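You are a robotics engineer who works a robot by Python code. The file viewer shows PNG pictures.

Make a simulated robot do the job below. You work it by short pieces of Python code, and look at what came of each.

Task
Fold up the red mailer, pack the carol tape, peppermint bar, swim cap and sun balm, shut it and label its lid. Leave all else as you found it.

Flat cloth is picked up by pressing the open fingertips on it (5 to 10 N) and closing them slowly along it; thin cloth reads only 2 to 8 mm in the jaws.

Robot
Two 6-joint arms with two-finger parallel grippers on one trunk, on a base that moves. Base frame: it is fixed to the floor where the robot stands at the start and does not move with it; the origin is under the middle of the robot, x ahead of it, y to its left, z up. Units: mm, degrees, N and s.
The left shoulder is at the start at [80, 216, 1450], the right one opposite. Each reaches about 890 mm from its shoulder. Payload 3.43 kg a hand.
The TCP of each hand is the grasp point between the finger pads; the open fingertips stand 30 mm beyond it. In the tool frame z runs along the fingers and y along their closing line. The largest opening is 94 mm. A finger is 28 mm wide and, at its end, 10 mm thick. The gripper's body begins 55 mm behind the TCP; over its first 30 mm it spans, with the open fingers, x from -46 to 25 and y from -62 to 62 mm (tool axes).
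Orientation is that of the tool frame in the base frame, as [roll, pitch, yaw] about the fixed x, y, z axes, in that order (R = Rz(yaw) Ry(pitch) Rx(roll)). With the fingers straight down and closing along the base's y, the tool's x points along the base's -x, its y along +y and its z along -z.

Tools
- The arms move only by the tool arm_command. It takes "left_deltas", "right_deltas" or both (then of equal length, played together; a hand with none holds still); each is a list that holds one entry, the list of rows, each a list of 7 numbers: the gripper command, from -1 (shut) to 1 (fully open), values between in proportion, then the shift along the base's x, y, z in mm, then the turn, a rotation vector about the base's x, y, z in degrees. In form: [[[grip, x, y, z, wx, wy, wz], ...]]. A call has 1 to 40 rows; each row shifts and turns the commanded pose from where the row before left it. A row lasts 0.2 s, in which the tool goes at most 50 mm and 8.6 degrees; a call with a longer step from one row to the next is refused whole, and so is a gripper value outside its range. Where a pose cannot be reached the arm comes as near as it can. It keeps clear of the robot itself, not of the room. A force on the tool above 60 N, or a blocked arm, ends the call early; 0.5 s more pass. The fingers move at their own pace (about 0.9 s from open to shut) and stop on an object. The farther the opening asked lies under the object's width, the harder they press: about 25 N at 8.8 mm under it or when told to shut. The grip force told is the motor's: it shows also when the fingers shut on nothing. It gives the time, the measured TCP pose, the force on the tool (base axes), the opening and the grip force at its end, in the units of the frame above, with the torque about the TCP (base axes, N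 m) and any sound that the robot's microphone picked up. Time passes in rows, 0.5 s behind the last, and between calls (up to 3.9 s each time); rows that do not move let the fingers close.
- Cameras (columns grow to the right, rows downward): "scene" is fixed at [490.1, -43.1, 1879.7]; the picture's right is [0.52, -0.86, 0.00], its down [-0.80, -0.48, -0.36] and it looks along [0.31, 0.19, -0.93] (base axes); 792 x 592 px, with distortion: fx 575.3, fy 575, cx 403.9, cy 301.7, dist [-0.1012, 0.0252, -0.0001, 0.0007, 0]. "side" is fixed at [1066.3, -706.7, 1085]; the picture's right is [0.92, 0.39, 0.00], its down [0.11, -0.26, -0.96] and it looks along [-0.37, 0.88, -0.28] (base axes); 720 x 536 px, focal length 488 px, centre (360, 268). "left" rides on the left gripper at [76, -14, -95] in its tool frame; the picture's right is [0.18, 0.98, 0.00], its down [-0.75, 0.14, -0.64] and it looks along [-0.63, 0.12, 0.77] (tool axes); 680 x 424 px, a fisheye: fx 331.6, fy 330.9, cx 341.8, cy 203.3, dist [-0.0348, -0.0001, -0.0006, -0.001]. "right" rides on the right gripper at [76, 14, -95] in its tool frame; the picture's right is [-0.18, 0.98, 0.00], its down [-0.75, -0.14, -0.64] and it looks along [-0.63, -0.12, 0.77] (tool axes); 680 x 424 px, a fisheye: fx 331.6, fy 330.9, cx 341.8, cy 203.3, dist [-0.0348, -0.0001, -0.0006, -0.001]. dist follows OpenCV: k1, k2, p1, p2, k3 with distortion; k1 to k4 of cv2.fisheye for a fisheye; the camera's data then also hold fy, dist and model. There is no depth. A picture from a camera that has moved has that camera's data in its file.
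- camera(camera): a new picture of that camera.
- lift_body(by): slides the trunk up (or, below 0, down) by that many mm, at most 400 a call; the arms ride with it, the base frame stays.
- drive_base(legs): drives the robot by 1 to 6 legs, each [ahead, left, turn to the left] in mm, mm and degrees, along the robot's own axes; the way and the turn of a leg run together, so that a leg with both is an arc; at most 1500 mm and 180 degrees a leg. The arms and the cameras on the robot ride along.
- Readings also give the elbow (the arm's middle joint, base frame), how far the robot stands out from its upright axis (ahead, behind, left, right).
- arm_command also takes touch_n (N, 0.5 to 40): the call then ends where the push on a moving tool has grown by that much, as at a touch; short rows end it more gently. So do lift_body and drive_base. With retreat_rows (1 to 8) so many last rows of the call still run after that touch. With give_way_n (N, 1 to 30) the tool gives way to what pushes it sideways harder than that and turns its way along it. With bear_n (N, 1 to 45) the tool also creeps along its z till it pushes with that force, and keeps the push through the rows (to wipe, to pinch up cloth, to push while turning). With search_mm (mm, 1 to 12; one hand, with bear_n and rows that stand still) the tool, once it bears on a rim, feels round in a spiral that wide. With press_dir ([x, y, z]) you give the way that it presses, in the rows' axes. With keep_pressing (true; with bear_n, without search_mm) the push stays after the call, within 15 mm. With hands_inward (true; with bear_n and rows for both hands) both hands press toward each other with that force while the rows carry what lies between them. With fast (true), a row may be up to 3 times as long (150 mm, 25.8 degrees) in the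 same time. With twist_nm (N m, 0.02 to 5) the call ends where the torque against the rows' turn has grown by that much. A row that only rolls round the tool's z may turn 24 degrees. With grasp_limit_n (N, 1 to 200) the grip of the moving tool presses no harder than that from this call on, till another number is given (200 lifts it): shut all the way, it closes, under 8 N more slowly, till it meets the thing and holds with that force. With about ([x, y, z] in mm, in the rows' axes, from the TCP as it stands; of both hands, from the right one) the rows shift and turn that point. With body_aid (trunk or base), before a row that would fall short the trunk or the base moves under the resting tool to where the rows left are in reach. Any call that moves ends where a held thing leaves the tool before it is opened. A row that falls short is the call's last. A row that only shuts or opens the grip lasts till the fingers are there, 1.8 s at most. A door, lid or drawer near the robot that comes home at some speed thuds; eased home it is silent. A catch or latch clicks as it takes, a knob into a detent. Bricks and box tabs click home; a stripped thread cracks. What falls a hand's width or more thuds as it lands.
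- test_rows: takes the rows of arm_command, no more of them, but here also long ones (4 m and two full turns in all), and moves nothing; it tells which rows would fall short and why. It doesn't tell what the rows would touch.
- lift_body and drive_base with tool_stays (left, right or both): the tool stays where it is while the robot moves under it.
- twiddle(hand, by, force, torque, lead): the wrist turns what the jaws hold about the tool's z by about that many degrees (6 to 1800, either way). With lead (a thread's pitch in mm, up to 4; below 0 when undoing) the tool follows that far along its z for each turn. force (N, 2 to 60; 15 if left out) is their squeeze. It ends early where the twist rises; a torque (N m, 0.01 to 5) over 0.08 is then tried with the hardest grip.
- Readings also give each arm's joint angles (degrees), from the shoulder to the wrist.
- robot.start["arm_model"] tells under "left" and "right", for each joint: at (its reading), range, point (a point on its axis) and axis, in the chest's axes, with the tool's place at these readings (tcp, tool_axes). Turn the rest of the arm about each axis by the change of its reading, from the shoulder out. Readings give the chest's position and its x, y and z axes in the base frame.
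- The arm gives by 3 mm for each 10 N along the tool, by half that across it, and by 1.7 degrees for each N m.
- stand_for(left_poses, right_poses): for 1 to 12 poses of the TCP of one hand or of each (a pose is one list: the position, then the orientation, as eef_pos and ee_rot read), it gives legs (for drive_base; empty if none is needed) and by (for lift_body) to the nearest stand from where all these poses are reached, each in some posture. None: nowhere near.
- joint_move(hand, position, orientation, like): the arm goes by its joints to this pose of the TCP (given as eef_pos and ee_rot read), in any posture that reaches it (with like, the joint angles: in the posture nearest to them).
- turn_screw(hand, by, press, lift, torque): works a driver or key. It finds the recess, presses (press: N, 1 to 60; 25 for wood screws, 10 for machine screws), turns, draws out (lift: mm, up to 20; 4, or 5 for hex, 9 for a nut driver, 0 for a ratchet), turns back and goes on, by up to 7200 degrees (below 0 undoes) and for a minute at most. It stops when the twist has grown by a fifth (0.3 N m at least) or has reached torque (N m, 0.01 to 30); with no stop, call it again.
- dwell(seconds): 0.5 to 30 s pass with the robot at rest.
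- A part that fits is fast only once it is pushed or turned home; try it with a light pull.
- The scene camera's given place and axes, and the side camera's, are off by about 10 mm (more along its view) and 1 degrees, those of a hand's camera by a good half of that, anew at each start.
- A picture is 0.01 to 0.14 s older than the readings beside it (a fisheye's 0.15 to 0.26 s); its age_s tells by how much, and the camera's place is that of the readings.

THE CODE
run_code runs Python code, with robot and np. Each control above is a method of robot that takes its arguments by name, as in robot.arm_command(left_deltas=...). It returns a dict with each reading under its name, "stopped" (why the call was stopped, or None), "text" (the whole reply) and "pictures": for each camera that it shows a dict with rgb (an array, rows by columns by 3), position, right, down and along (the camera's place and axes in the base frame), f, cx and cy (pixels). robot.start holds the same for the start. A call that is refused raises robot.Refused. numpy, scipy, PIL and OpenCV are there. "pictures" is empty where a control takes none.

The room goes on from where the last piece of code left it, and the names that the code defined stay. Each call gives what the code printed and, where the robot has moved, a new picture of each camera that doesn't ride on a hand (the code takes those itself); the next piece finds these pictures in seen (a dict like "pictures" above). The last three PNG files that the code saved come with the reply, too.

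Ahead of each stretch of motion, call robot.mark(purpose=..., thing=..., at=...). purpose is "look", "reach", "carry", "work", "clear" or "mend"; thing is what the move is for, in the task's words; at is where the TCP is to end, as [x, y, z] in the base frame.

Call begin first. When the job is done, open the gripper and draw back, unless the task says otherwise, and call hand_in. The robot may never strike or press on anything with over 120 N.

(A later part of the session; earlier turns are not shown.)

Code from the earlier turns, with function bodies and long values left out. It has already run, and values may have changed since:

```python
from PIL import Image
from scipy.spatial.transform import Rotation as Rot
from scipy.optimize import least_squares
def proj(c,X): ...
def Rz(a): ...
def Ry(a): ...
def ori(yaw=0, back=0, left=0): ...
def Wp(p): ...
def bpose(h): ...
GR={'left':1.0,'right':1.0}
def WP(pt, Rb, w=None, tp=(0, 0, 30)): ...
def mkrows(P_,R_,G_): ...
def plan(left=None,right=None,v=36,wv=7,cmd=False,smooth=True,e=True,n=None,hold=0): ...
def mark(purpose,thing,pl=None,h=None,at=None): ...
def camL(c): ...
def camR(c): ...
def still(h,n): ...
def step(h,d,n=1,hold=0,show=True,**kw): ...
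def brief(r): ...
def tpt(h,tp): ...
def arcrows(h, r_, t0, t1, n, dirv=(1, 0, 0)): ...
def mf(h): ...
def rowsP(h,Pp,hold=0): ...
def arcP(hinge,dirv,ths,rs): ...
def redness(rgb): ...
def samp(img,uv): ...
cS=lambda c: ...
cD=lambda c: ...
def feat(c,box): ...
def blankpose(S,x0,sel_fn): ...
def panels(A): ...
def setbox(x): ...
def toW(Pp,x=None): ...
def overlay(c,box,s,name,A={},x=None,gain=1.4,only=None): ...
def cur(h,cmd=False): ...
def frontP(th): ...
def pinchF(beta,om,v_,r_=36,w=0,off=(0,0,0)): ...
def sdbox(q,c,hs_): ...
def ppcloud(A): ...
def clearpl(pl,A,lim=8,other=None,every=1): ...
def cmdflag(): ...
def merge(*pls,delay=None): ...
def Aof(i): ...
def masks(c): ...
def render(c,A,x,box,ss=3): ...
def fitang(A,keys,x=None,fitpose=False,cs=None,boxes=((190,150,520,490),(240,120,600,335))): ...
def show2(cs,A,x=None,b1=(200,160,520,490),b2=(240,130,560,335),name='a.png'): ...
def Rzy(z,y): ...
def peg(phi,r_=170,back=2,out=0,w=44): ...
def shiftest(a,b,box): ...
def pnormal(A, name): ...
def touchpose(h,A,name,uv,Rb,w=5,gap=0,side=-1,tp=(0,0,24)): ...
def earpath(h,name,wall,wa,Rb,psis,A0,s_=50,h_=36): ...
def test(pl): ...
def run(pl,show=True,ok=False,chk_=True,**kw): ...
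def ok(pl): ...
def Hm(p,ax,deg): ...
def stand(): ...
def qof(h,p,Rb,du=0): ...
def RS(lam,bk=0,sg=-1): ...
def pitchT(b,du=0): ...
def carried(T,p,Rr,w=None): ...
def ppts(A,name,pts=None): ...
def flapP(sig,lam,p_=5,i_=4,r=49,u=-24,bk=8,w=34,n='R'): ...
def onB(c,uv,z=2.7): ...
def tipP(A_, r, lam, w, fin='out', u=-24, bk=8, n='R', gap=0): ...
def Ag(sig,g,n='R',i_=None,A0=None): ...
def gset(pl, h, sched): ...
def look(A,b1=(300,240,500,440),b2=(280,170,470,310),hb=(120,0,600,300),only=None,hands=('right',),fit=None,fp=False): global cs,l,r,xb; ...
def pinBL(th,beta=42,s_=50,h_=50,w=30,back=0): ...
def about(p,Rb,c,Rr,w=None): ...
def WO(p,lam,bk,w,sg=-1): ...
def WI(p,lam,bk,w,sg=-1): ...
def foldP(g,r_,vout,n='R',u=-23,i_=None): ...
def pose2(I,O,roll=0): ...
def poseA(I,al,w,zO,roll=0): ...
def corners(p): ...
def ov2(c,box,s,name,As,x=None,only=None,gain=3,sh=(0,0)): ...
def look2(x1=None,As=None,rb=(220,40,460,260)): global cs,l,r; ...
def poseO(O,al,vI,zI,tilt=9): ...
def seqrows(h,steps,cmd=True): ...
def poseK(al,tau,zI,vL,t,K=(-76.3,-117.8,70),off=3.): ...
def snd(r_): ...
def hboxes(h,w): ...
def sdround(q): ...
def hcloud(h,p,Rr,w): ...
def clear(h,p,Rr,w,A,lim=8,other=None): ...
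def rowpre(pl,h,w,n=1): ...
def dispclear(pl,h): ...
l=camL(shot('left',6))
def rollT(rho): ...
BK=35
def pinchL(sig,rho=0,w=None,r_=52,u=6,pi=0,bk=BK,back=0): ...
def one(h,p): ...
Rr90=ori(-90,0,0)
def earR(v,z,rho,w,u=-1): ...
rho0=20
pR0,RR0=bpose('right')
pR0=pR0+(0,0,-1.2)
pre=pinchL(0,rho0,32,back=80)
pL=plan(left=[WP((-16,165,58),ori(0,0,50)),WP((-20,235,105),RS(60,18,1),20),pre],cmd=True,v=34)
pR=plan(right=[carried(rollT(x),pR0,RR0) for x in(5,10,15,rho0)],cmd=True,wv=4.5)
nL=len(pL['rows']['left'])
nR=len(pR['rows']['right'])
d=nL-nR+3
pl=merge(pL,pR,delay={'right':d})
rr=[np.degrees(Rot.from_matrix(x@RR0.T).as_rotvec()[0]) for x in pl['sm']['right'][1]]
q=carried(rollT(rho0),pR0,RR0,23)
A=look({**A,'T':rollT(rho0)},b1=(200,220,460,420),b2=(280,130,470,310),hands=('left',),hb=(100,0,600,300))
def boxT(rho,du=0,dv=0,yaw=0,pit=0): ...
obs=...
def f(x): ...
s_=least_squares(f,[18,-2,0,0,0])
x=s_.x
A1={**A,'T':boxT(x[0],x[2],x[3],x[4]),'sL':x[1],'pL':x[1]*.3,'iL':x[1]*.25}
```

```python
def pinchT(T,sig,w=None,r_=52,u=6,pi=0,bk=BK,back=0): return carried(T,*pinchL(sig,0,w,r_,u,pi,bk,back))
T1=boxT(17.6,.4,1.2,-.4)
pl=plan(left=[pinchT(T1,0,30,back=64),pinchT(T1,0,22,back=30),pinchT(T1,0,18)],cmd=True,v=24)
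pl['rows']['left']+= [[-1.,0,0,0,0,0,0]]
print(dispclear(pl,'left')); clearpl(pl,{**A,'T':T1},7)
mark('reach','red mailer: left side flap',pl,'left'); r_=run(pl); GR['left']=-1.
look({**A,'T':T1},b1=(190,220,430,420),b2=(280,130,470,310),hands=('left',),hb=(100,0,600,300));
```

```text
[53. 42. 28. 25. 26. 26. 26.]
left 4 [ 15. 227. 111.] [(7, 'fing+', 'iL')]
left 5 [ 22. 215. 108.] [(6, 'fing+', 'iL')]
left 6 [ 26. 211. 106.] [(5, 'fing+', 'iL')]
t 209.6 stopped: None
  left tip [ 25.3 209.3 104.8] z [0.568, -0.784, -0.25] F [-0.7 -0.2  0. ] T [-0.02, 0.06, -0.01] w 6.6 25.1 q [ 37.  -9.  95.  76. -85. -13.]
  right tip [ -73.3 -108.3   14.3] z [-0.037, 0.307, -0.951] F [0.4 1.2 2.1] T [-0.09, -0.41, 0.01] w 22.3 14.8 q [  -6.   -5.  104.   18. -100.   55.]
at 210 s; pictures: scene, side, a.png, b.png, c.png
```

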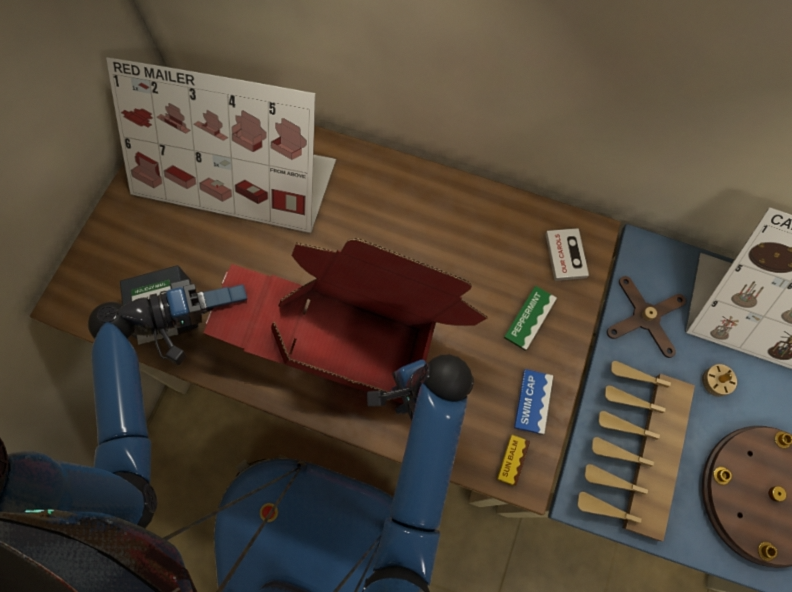

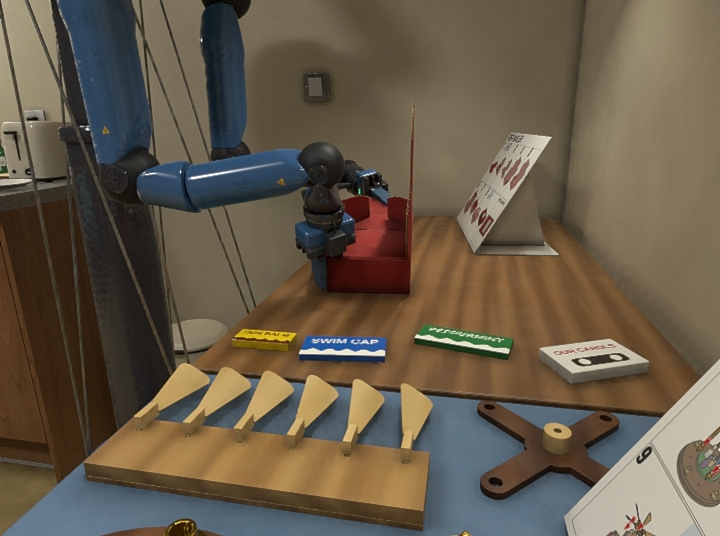

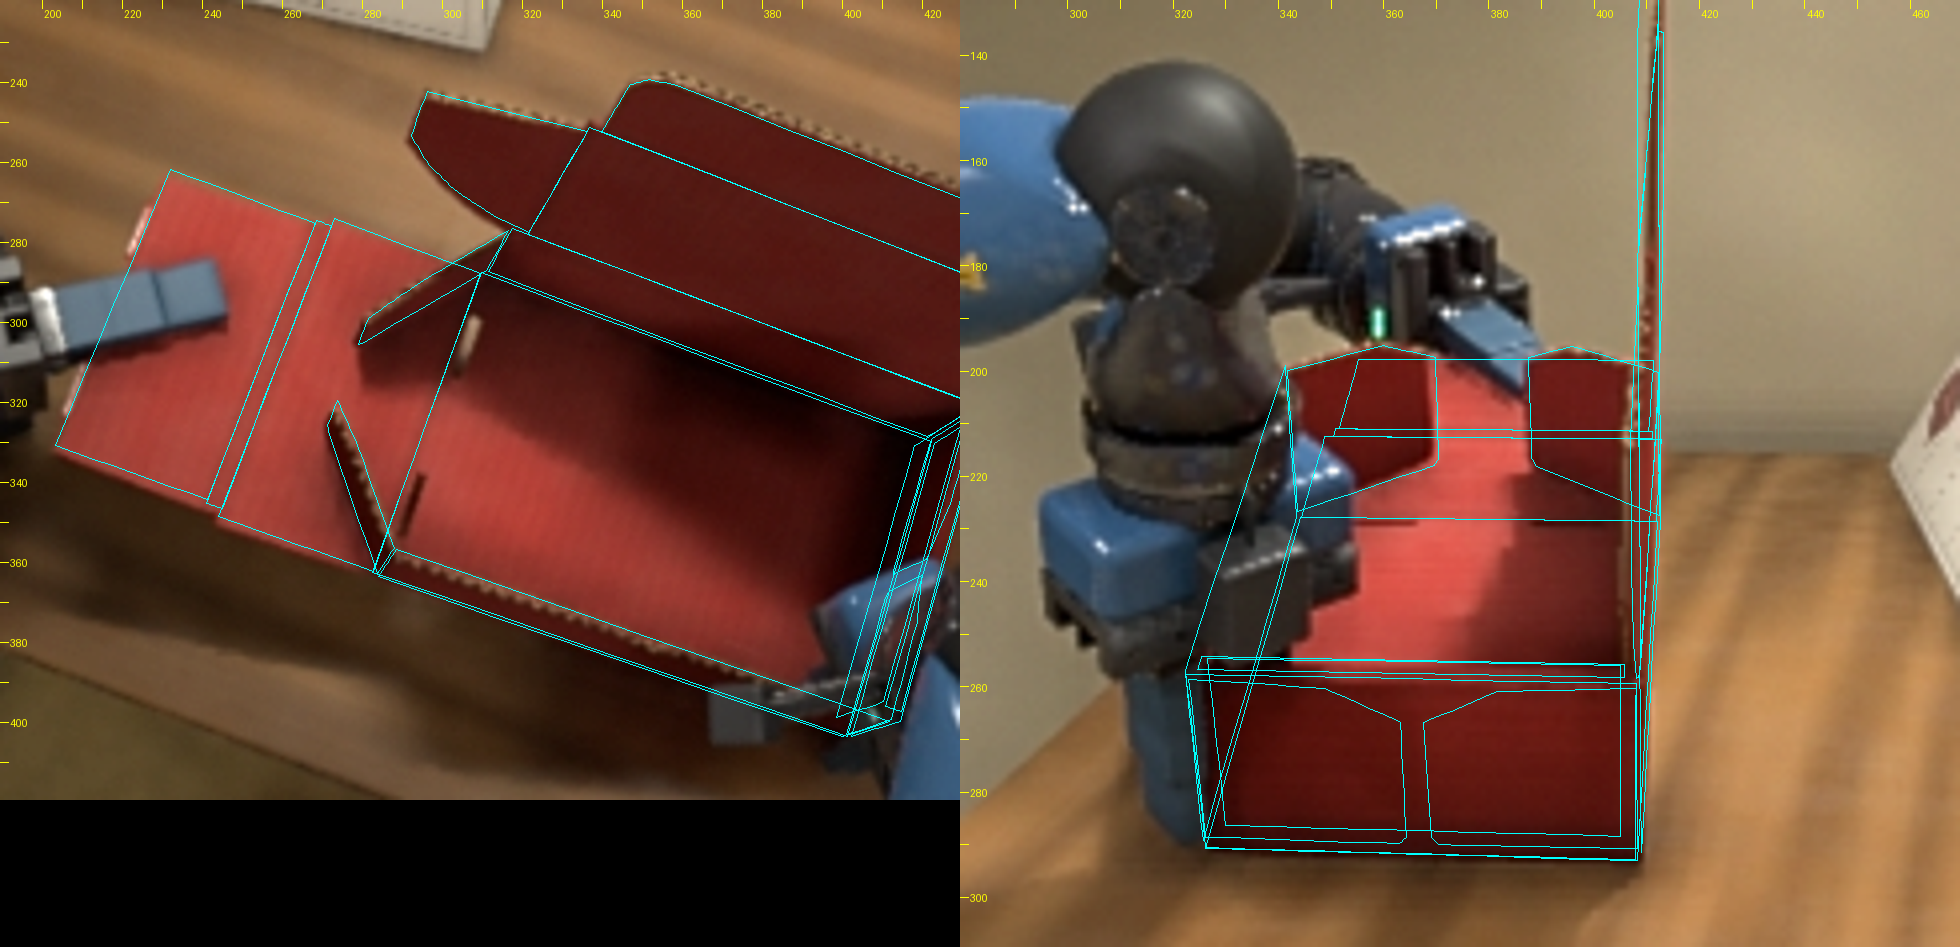

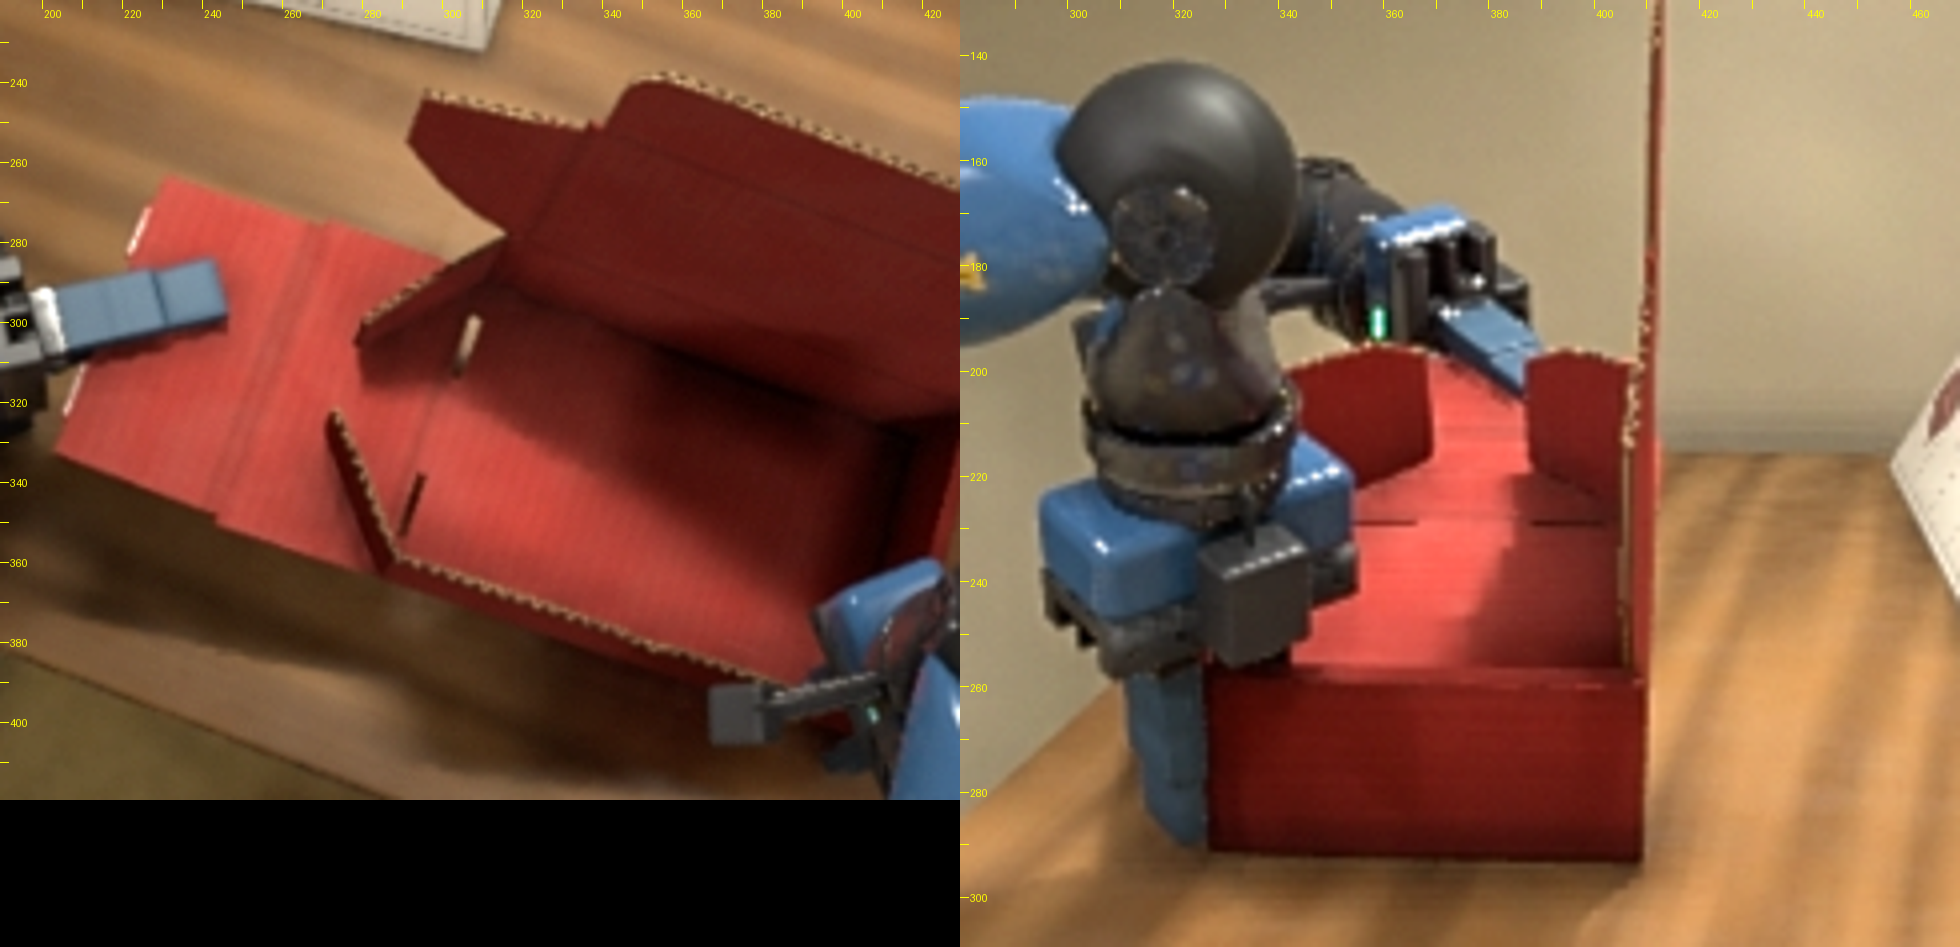

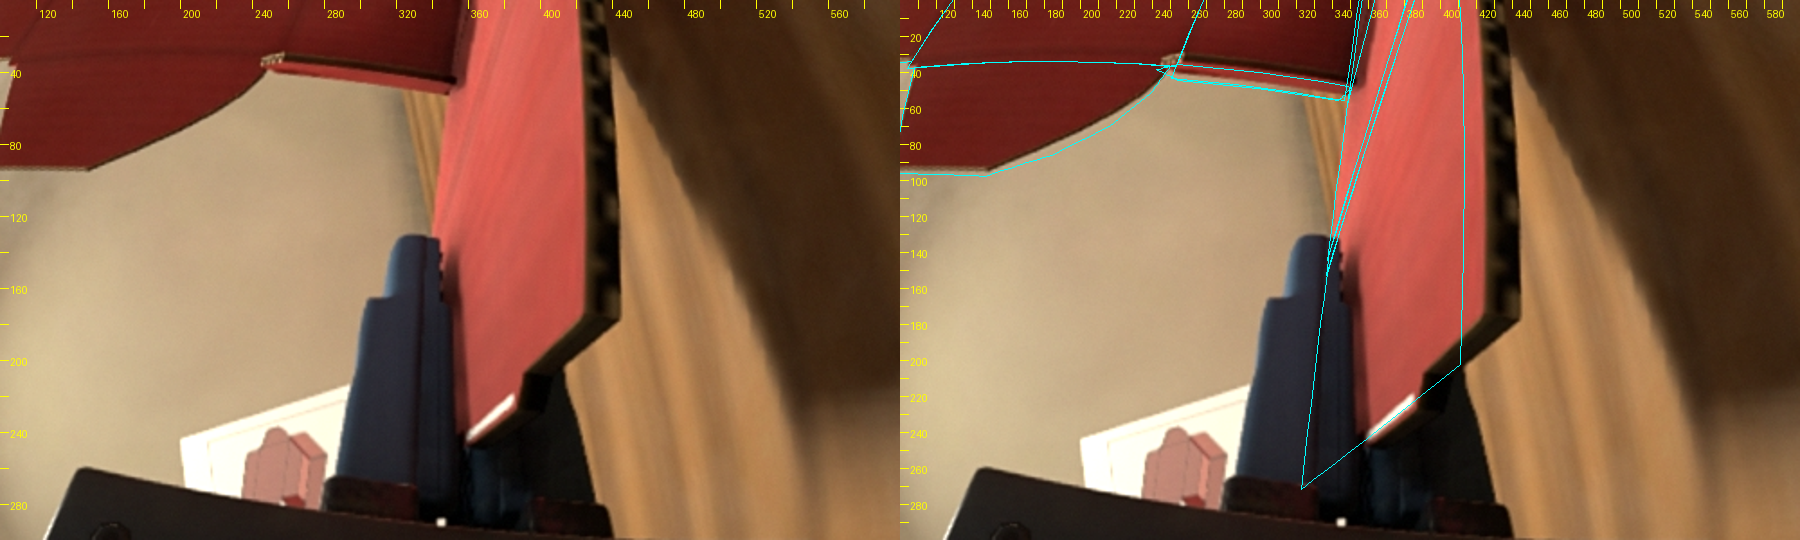

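```python
A1={**A,'T':T1}
def earT(T,v,z,w,u=-1,R_=None): return carried(T,*WP((u,v,z),Rr90 if R_ is None else R_,w))
pm,Rm=bpose('right'); up=T1[:3,2]
pl=plan(right=[(pm+up*30,Rm,42),(pm+up*84+(3,6,0),Rm,42),earT(T1,40,106,40,-25,ori(-72,0,0)),earT(T1,160,92,38),earT(T1,179,72,38)],cmd=True,v=36)
pl=gset(pl,'right',[(0,42)]); pl=rowpre(pl,'right',42,2)
print(len(pl['rows']['right']),ok(pl)); clearpl(pl,A1,12)
for v,z in((179,72),(181,14)):
    print(clear('right',*earT(T1,v,z,42),A1,30,('left',*bpose('left'),7))[:6])
```

```text
right hand would fall short: row 6 (row 6: joint 5 at its end (1 is at the shoulder); short by 17.0 mm and 4.0 degrees; another posture of the arm rea
15 False
right 0 [ -74. -110.   14.] [(-7, 'fing-', 'sR'), (-5, 'fing+', 'iR'), (-5, 'fing-', 'eFR'), (-5, 'fing-', 'front'), (-4, 'fing+', 'pR')]
right 1 [ -74. -110.   14.] [(2, 'fing+', 'iR'), (3, 'fing+', 'pR'), (5, 'tip-', 'table'), (6, 'fing-', 'sR'), (6, 'tip+', 'base')]
right 2 [ -74. -110.   14.] [(2, 'fing+', 'iR'), (3, 'fing+', 'pR'), (5, 'tip-', 'table'), (6, 'fing-', 'sR'), (6, 'tip+', 'base')]
right 3 [ -74. -114.   28.] [(2, 'fing+', 'iR'), (4, 'fing+', 'pR'), (6, 'fing-', 'sR'), (8, 'fing-', 'eFR'), (8, 'fing-', 'front')]
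right 4 [ -73. -122.   62.] [(7, 'tip+', 'iR'), (7, 'tip-', 'sR'), (8, 'tip+', 'pR'), (9, 'tip-', 'eFR'), (9, 'tip-', 'front')]
[(13, 'tip+', 'eBL'), (13, 'tip-', 'eFL'), (26, 'body', 'wL')]
[(5, 'fing+', 'eBL'), (5, 'fing-', 'eFL'), (11, 'tip+', 'pL'), (11, 'tip+', 'sL'), (12, 'tip+', 'iL'), (24, 'tip+', 'other.tip-')]
at 210 s; pictures: scene, side
```

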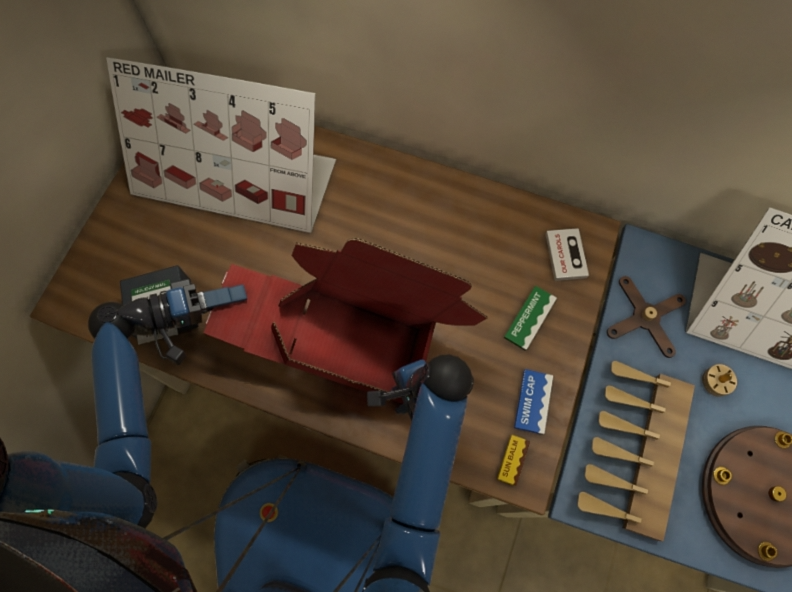

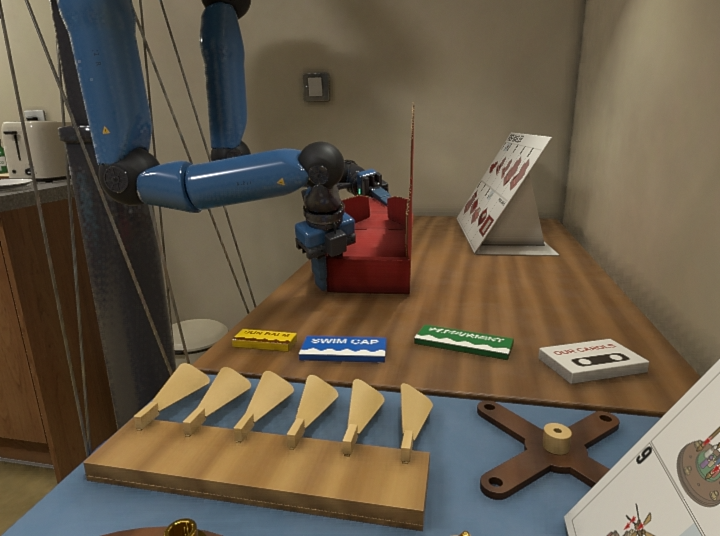

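```python
tm=pm+30*Rm[:,2]
for b1_,b2_ in((8,12),(12,16)):
    pl=plan(right=[WP(tm+up*30,Ry(-1)@Rm,42),WP(tm+up*80+(1,4,0),Ry(-b1_)@Rm,42),earT(T1,40,92,42,-25,ori(-72,b2_,0)),earT(T1,150,86,42,-1,ori(-90,b1_-2,0)),earT(T1,178,68,42,-1,ori(-90,3,0))],cmd=True,v=36)
    pl=gset(pl,'right',[(0,42)]); pl=rowpre(pl,'right',42,2)
    print(len(pl['rows']['right']),[int(qof('right',p,R_)[0][4]) for p,R_ in zip(*pl['sm']['right'][:2])])
    if ok(pl): break
clearpl(pl,A1,10)
```

```text
14 [-101, -101, -101, -103, -106, -107, -107, -105, -103, -102, -105, -106, -106, -105, -105]
right 0 [ -74. -110.   14.] [(-7, 'fing-', 'sR'), (-5, 'fing+', 'iR'), (-5, 'fing-', 'eFR'), (-5, 'fing-', 'front'), (-4, 'fing+', 'pR')]
right 1 [ -74. -110.   14.] [(2, 'fing+', 'iR'), (3, 'fing+', 'pR'), (5, 'tip-', 'table'), (6, 'fing-', 'sR'), (6, 'tip+', 'base')]
right 2 [ -74. -110.   14.] [(2, 'fing+', 'iR'), (3, 'fing+', 'pR'), (5, 'tip-', 'table'), (6, 'fing-', 'sR'), (6, 'tip+', 'base')]
right 3 [ -73. -114.   29.] [(3, 'fing+', 'iR'), (4, 'fing+', 'pR'), (6, 'fing-', 'sR'), (8, 'fing-', 'eFR'), (8, 'fing-', 'front')]
right 4 [ -73. -124.   67.] [(7, 'tip+', 'iR'), (8, 'tip-', 'sR'), (9, 'tip+', 'front'), (9, 'tip+', 'pR'), (10, 'tip-', 'eFR')]
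right 13 [  1. 134. 159.] [(8, 'tip-', 'eFL')]
right 14 [  1. 144. 155.] [(8, 'tip-', 'eFL')]
at 210 s; pictures: scene, side
```

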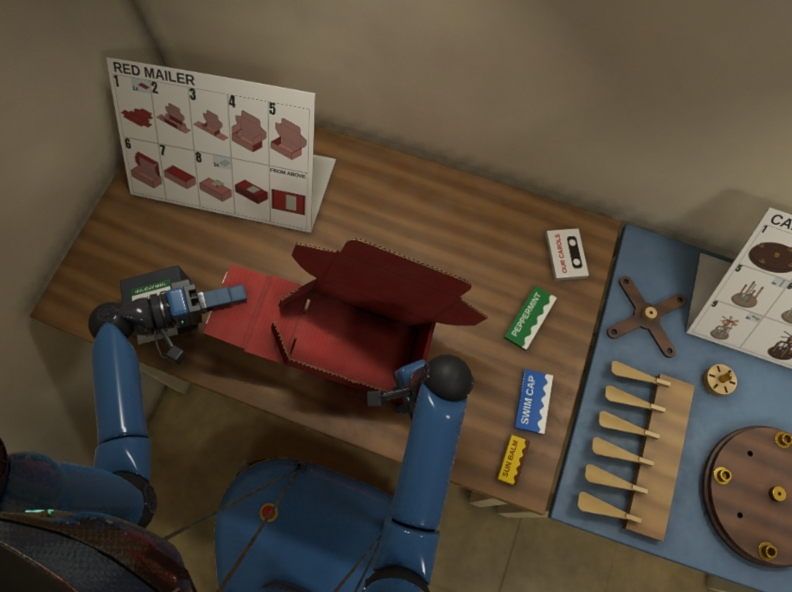

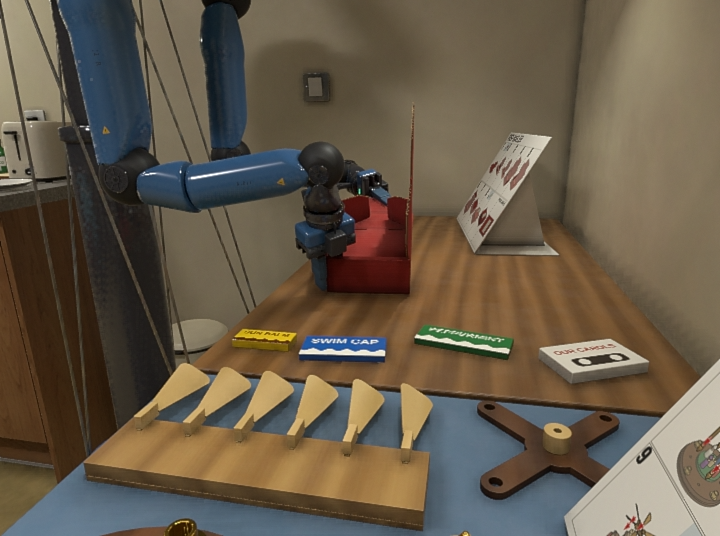

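```python
mark('reach','red mailer: both left ears',pl,'right'); r_=run(pl)
look(A1,b1=(190,220,430,420),b2=(280,130,470,310),hands=('right',),hb=(100,0,600,300));
```

```text
t 214.0 stopped: None
  left tip [ 25.4 209.5 104.7] z [0.569, -0.783, -0.252] F [-0.8 -0.3 -0.2] T [0.06, 0.05, 0.04] w 6.5 25.3 q [ 37.  -9.  95.  76. -86. -13.]
  right tip [  0.9 144.9 155.8] z [0.054, 0.306, -0.95] F [-0.7 -0.6 -0.1] T [-0.04, 0.01, 0.01] w 42.0 0.1 q [ -39.   21.   98.   13. -105.  131.]
at 214 s; pictures: scene, side, a.png, b.png, c.png
```

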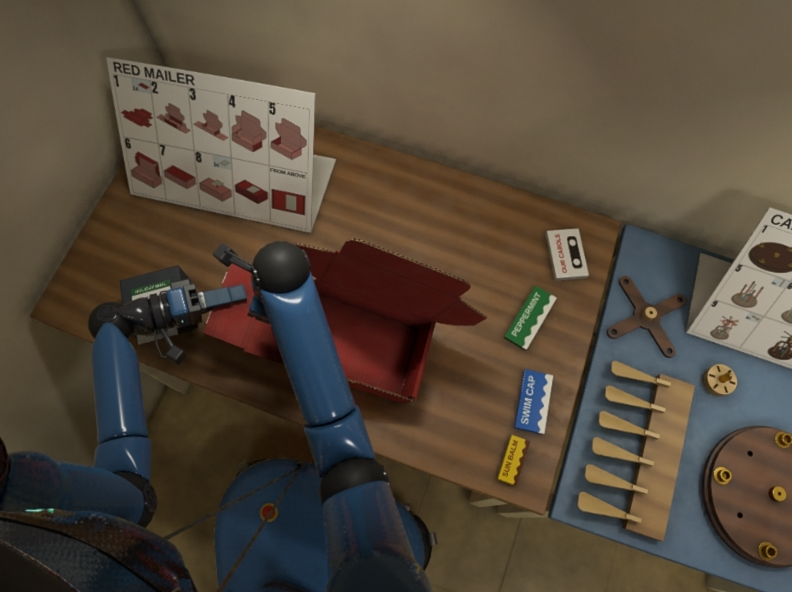

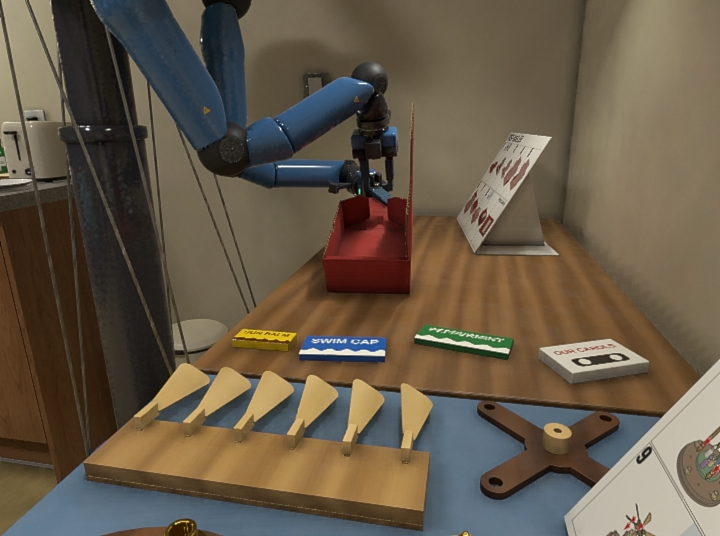

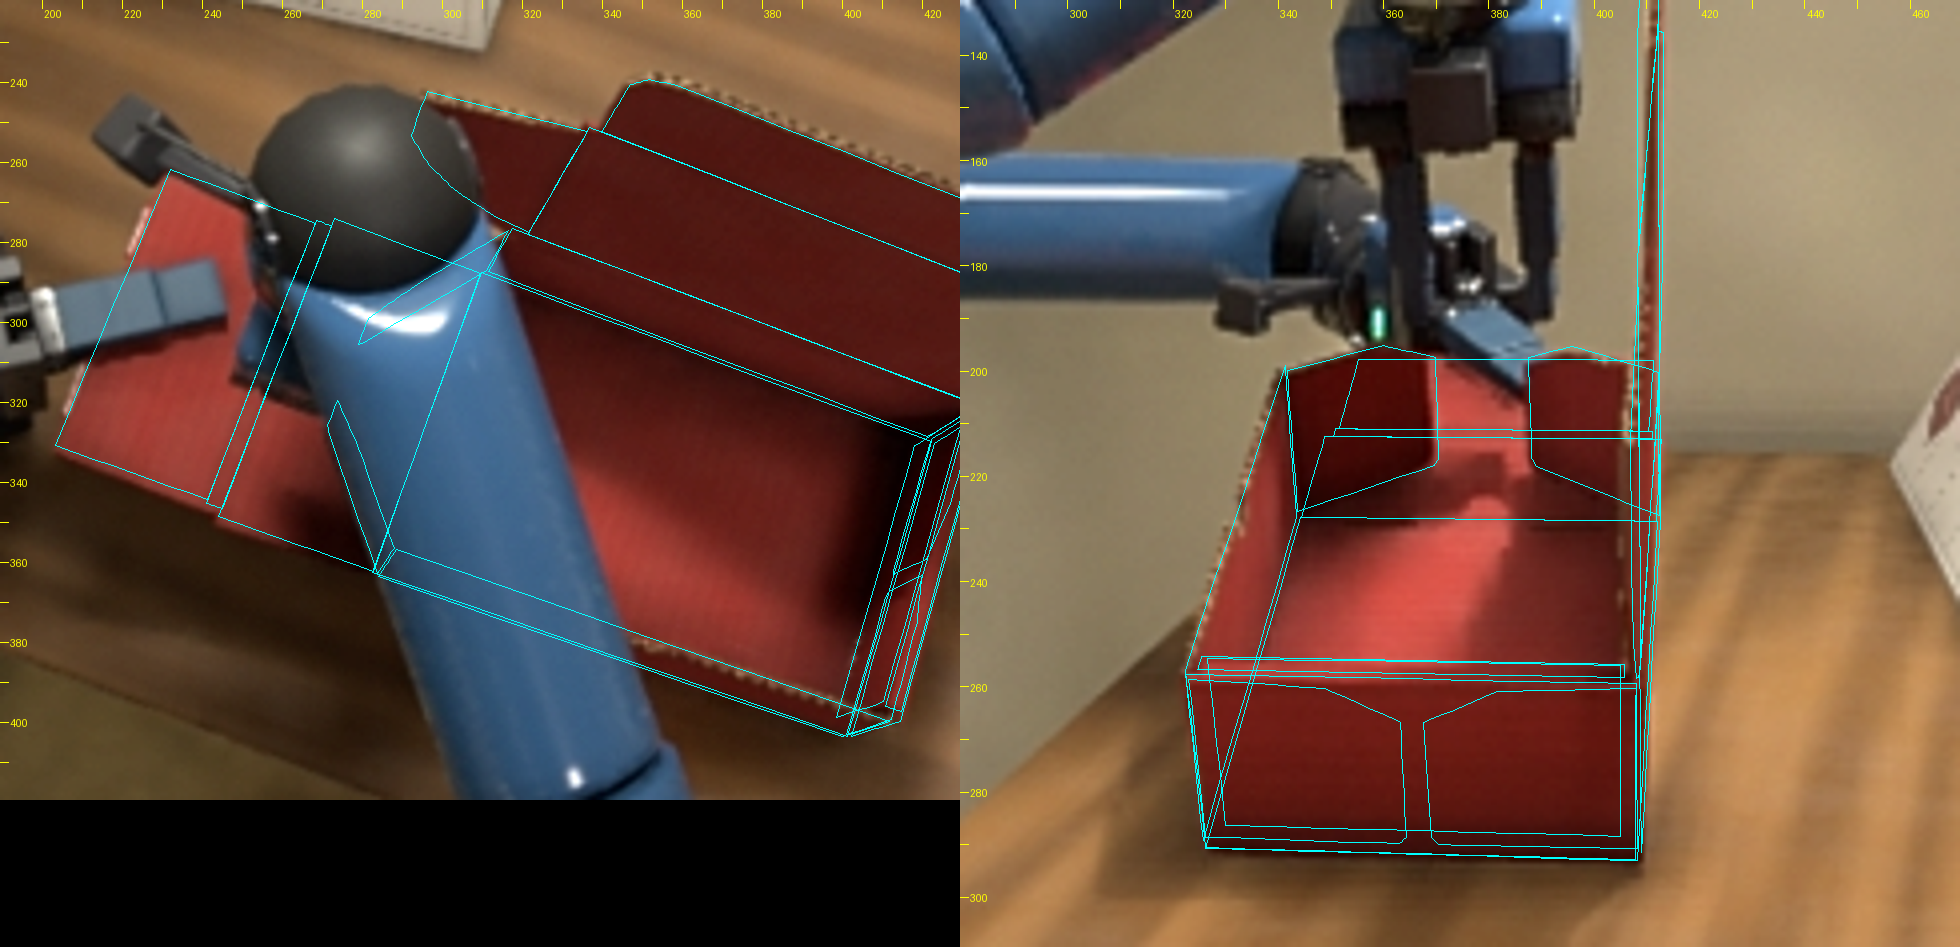

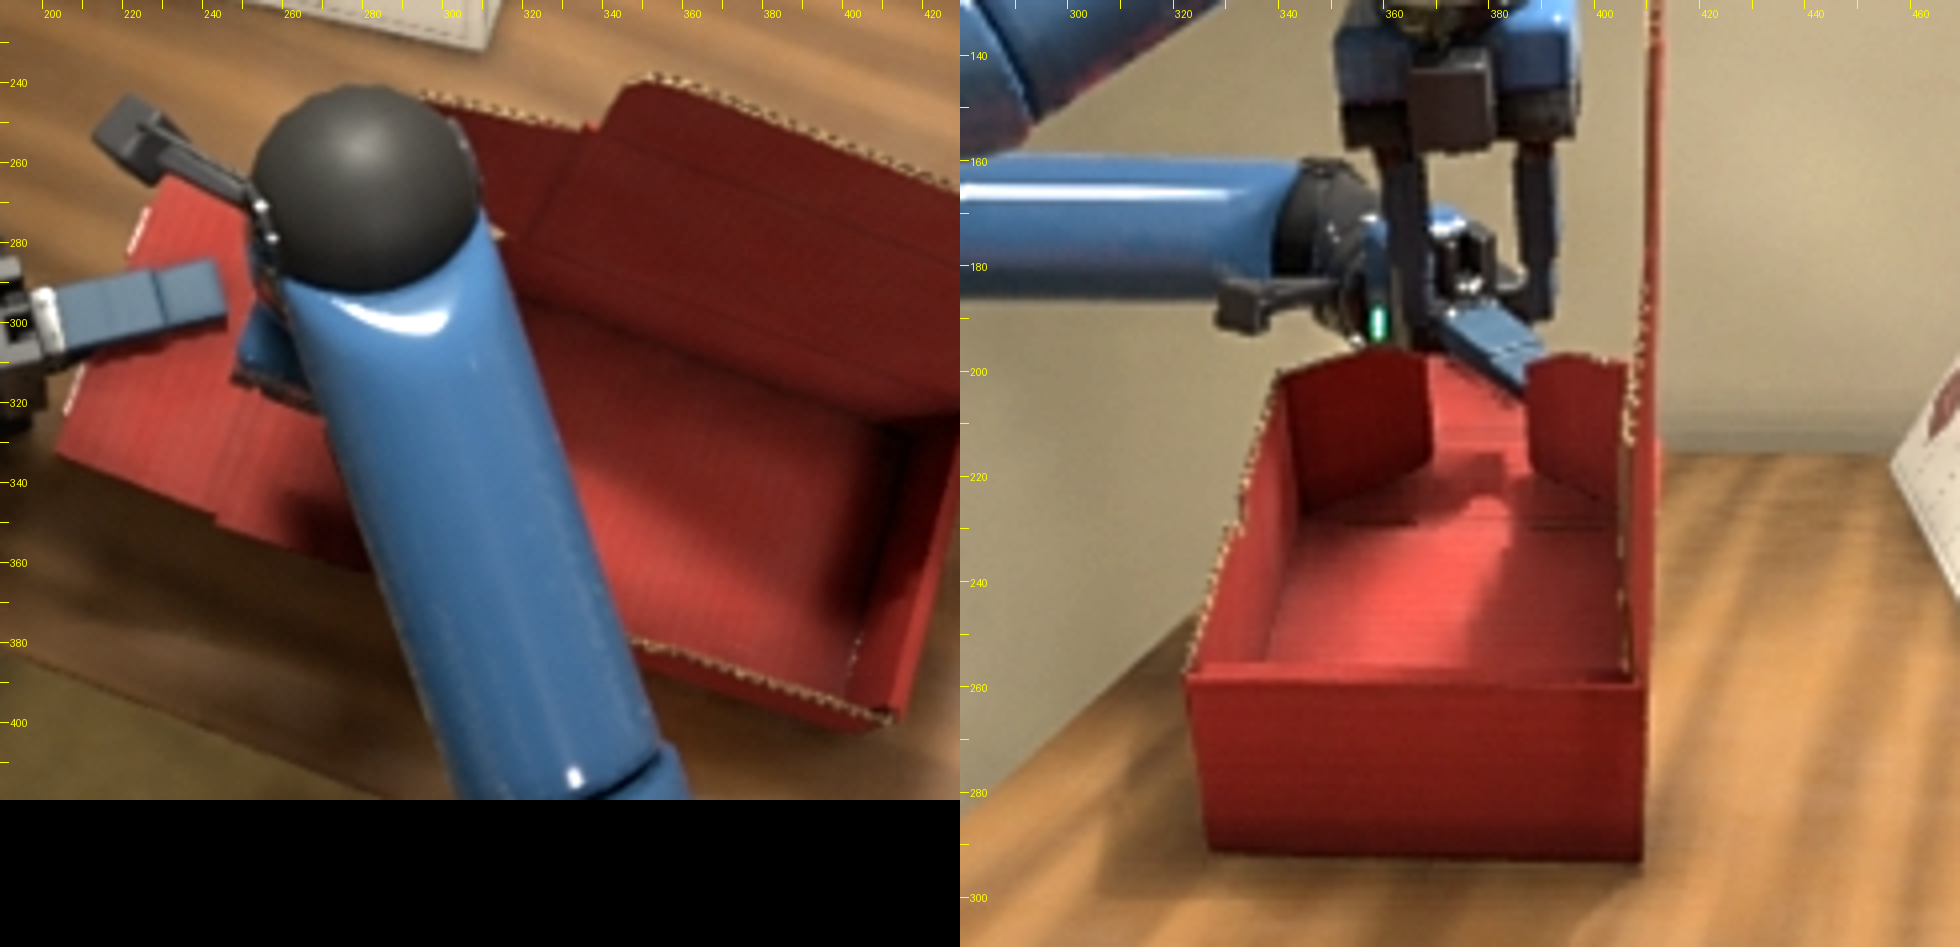

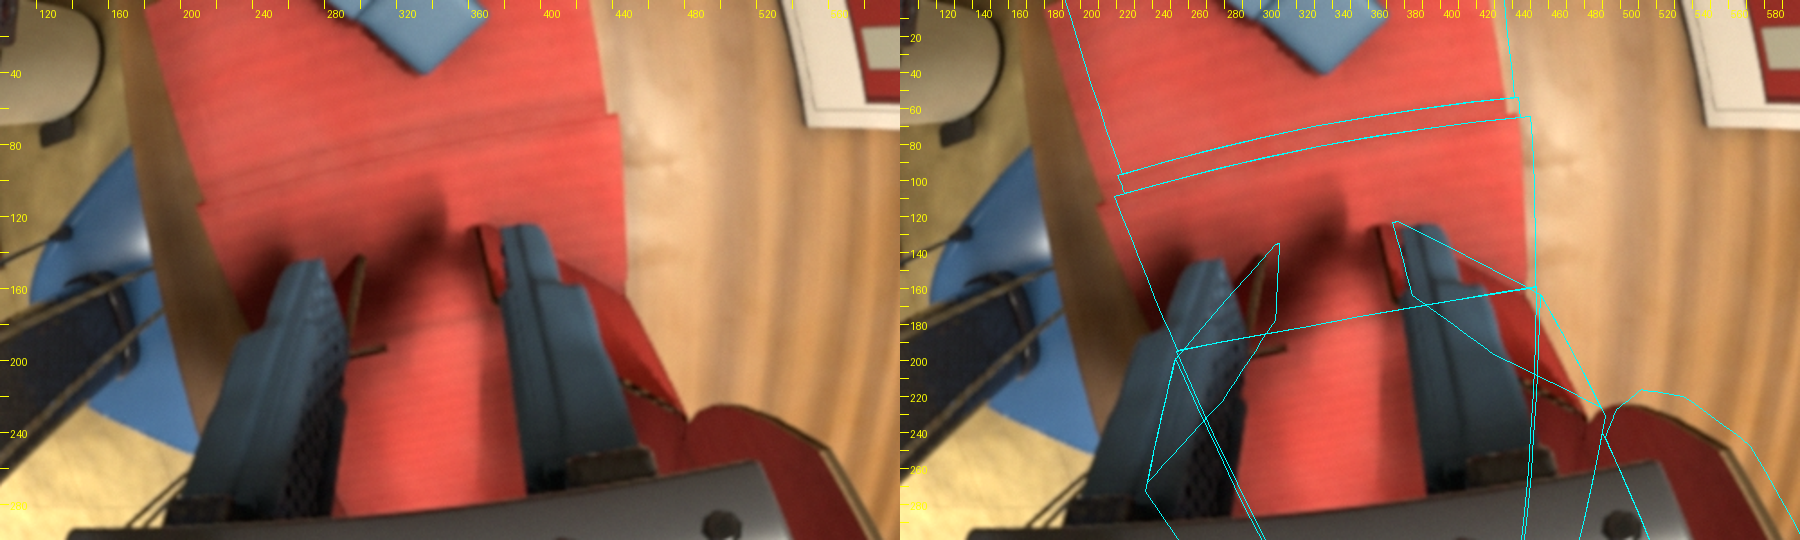

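```python
T1=boxT(17.3,.4,1.0,.3); A1={**A,'T':T1}
pl=plan(right=[earT(T1,180,44,42,-2,ori(-90,1,0)),earT(T1,172,22,40,-2),earT(T1,140,14,28,-2),earT(T1,102,9,22,-2)],cmd=True,v=22,hold=1)
print(len(pl['rows']['right'])); clearpl(pl,{**A1,'eFL':121,'eBL':121},8)
mark('work','red mailer: hold both left ears in',pl,'right'); r_=run(pl)
look({**A1,'eFL':120,'eBL':120},b1=(190,220,430,420),b2=(280,130,470,310),hands=('right',),hb=(100,0,600,300));
```

```text
8
right 6 [-3. 97. 77.] [(4, 'fing-', 'eFL'), (6, 'fing+', 'eBL'), (7, 'tip+', 'base'), (7, 'tip+', 'sL')]
right 7 [-3. 91. 75.] [(-1, 'fing-', 'eFL'), (1, 'fing+', 'eBL'), (6, 'tip+', 'base'), (7, 'tip+', 'sL')]
t 215.9 stopped: None
  left tip [ 25.5 209.2 104.6] z [0.569, -0.784, -0.25] F [ 0.9 -1.2 -0.1] T [0.0, 0.01, 0.04] w 6.5 25.0 q [ 36.  -9.  95.  76. -85. -13.]
  right tip [-1.5 91.4 77.4] z [-0.009, 0.299, -0.954] F [-0.6  2.3  0.6] T [-0.02, -0.0, 0.02] w 22.8 0.0 q [-33.  14.  92.  16. -98. 122.]
at 216 s; pictures: scene, side, a.png, b.png, c.png
```

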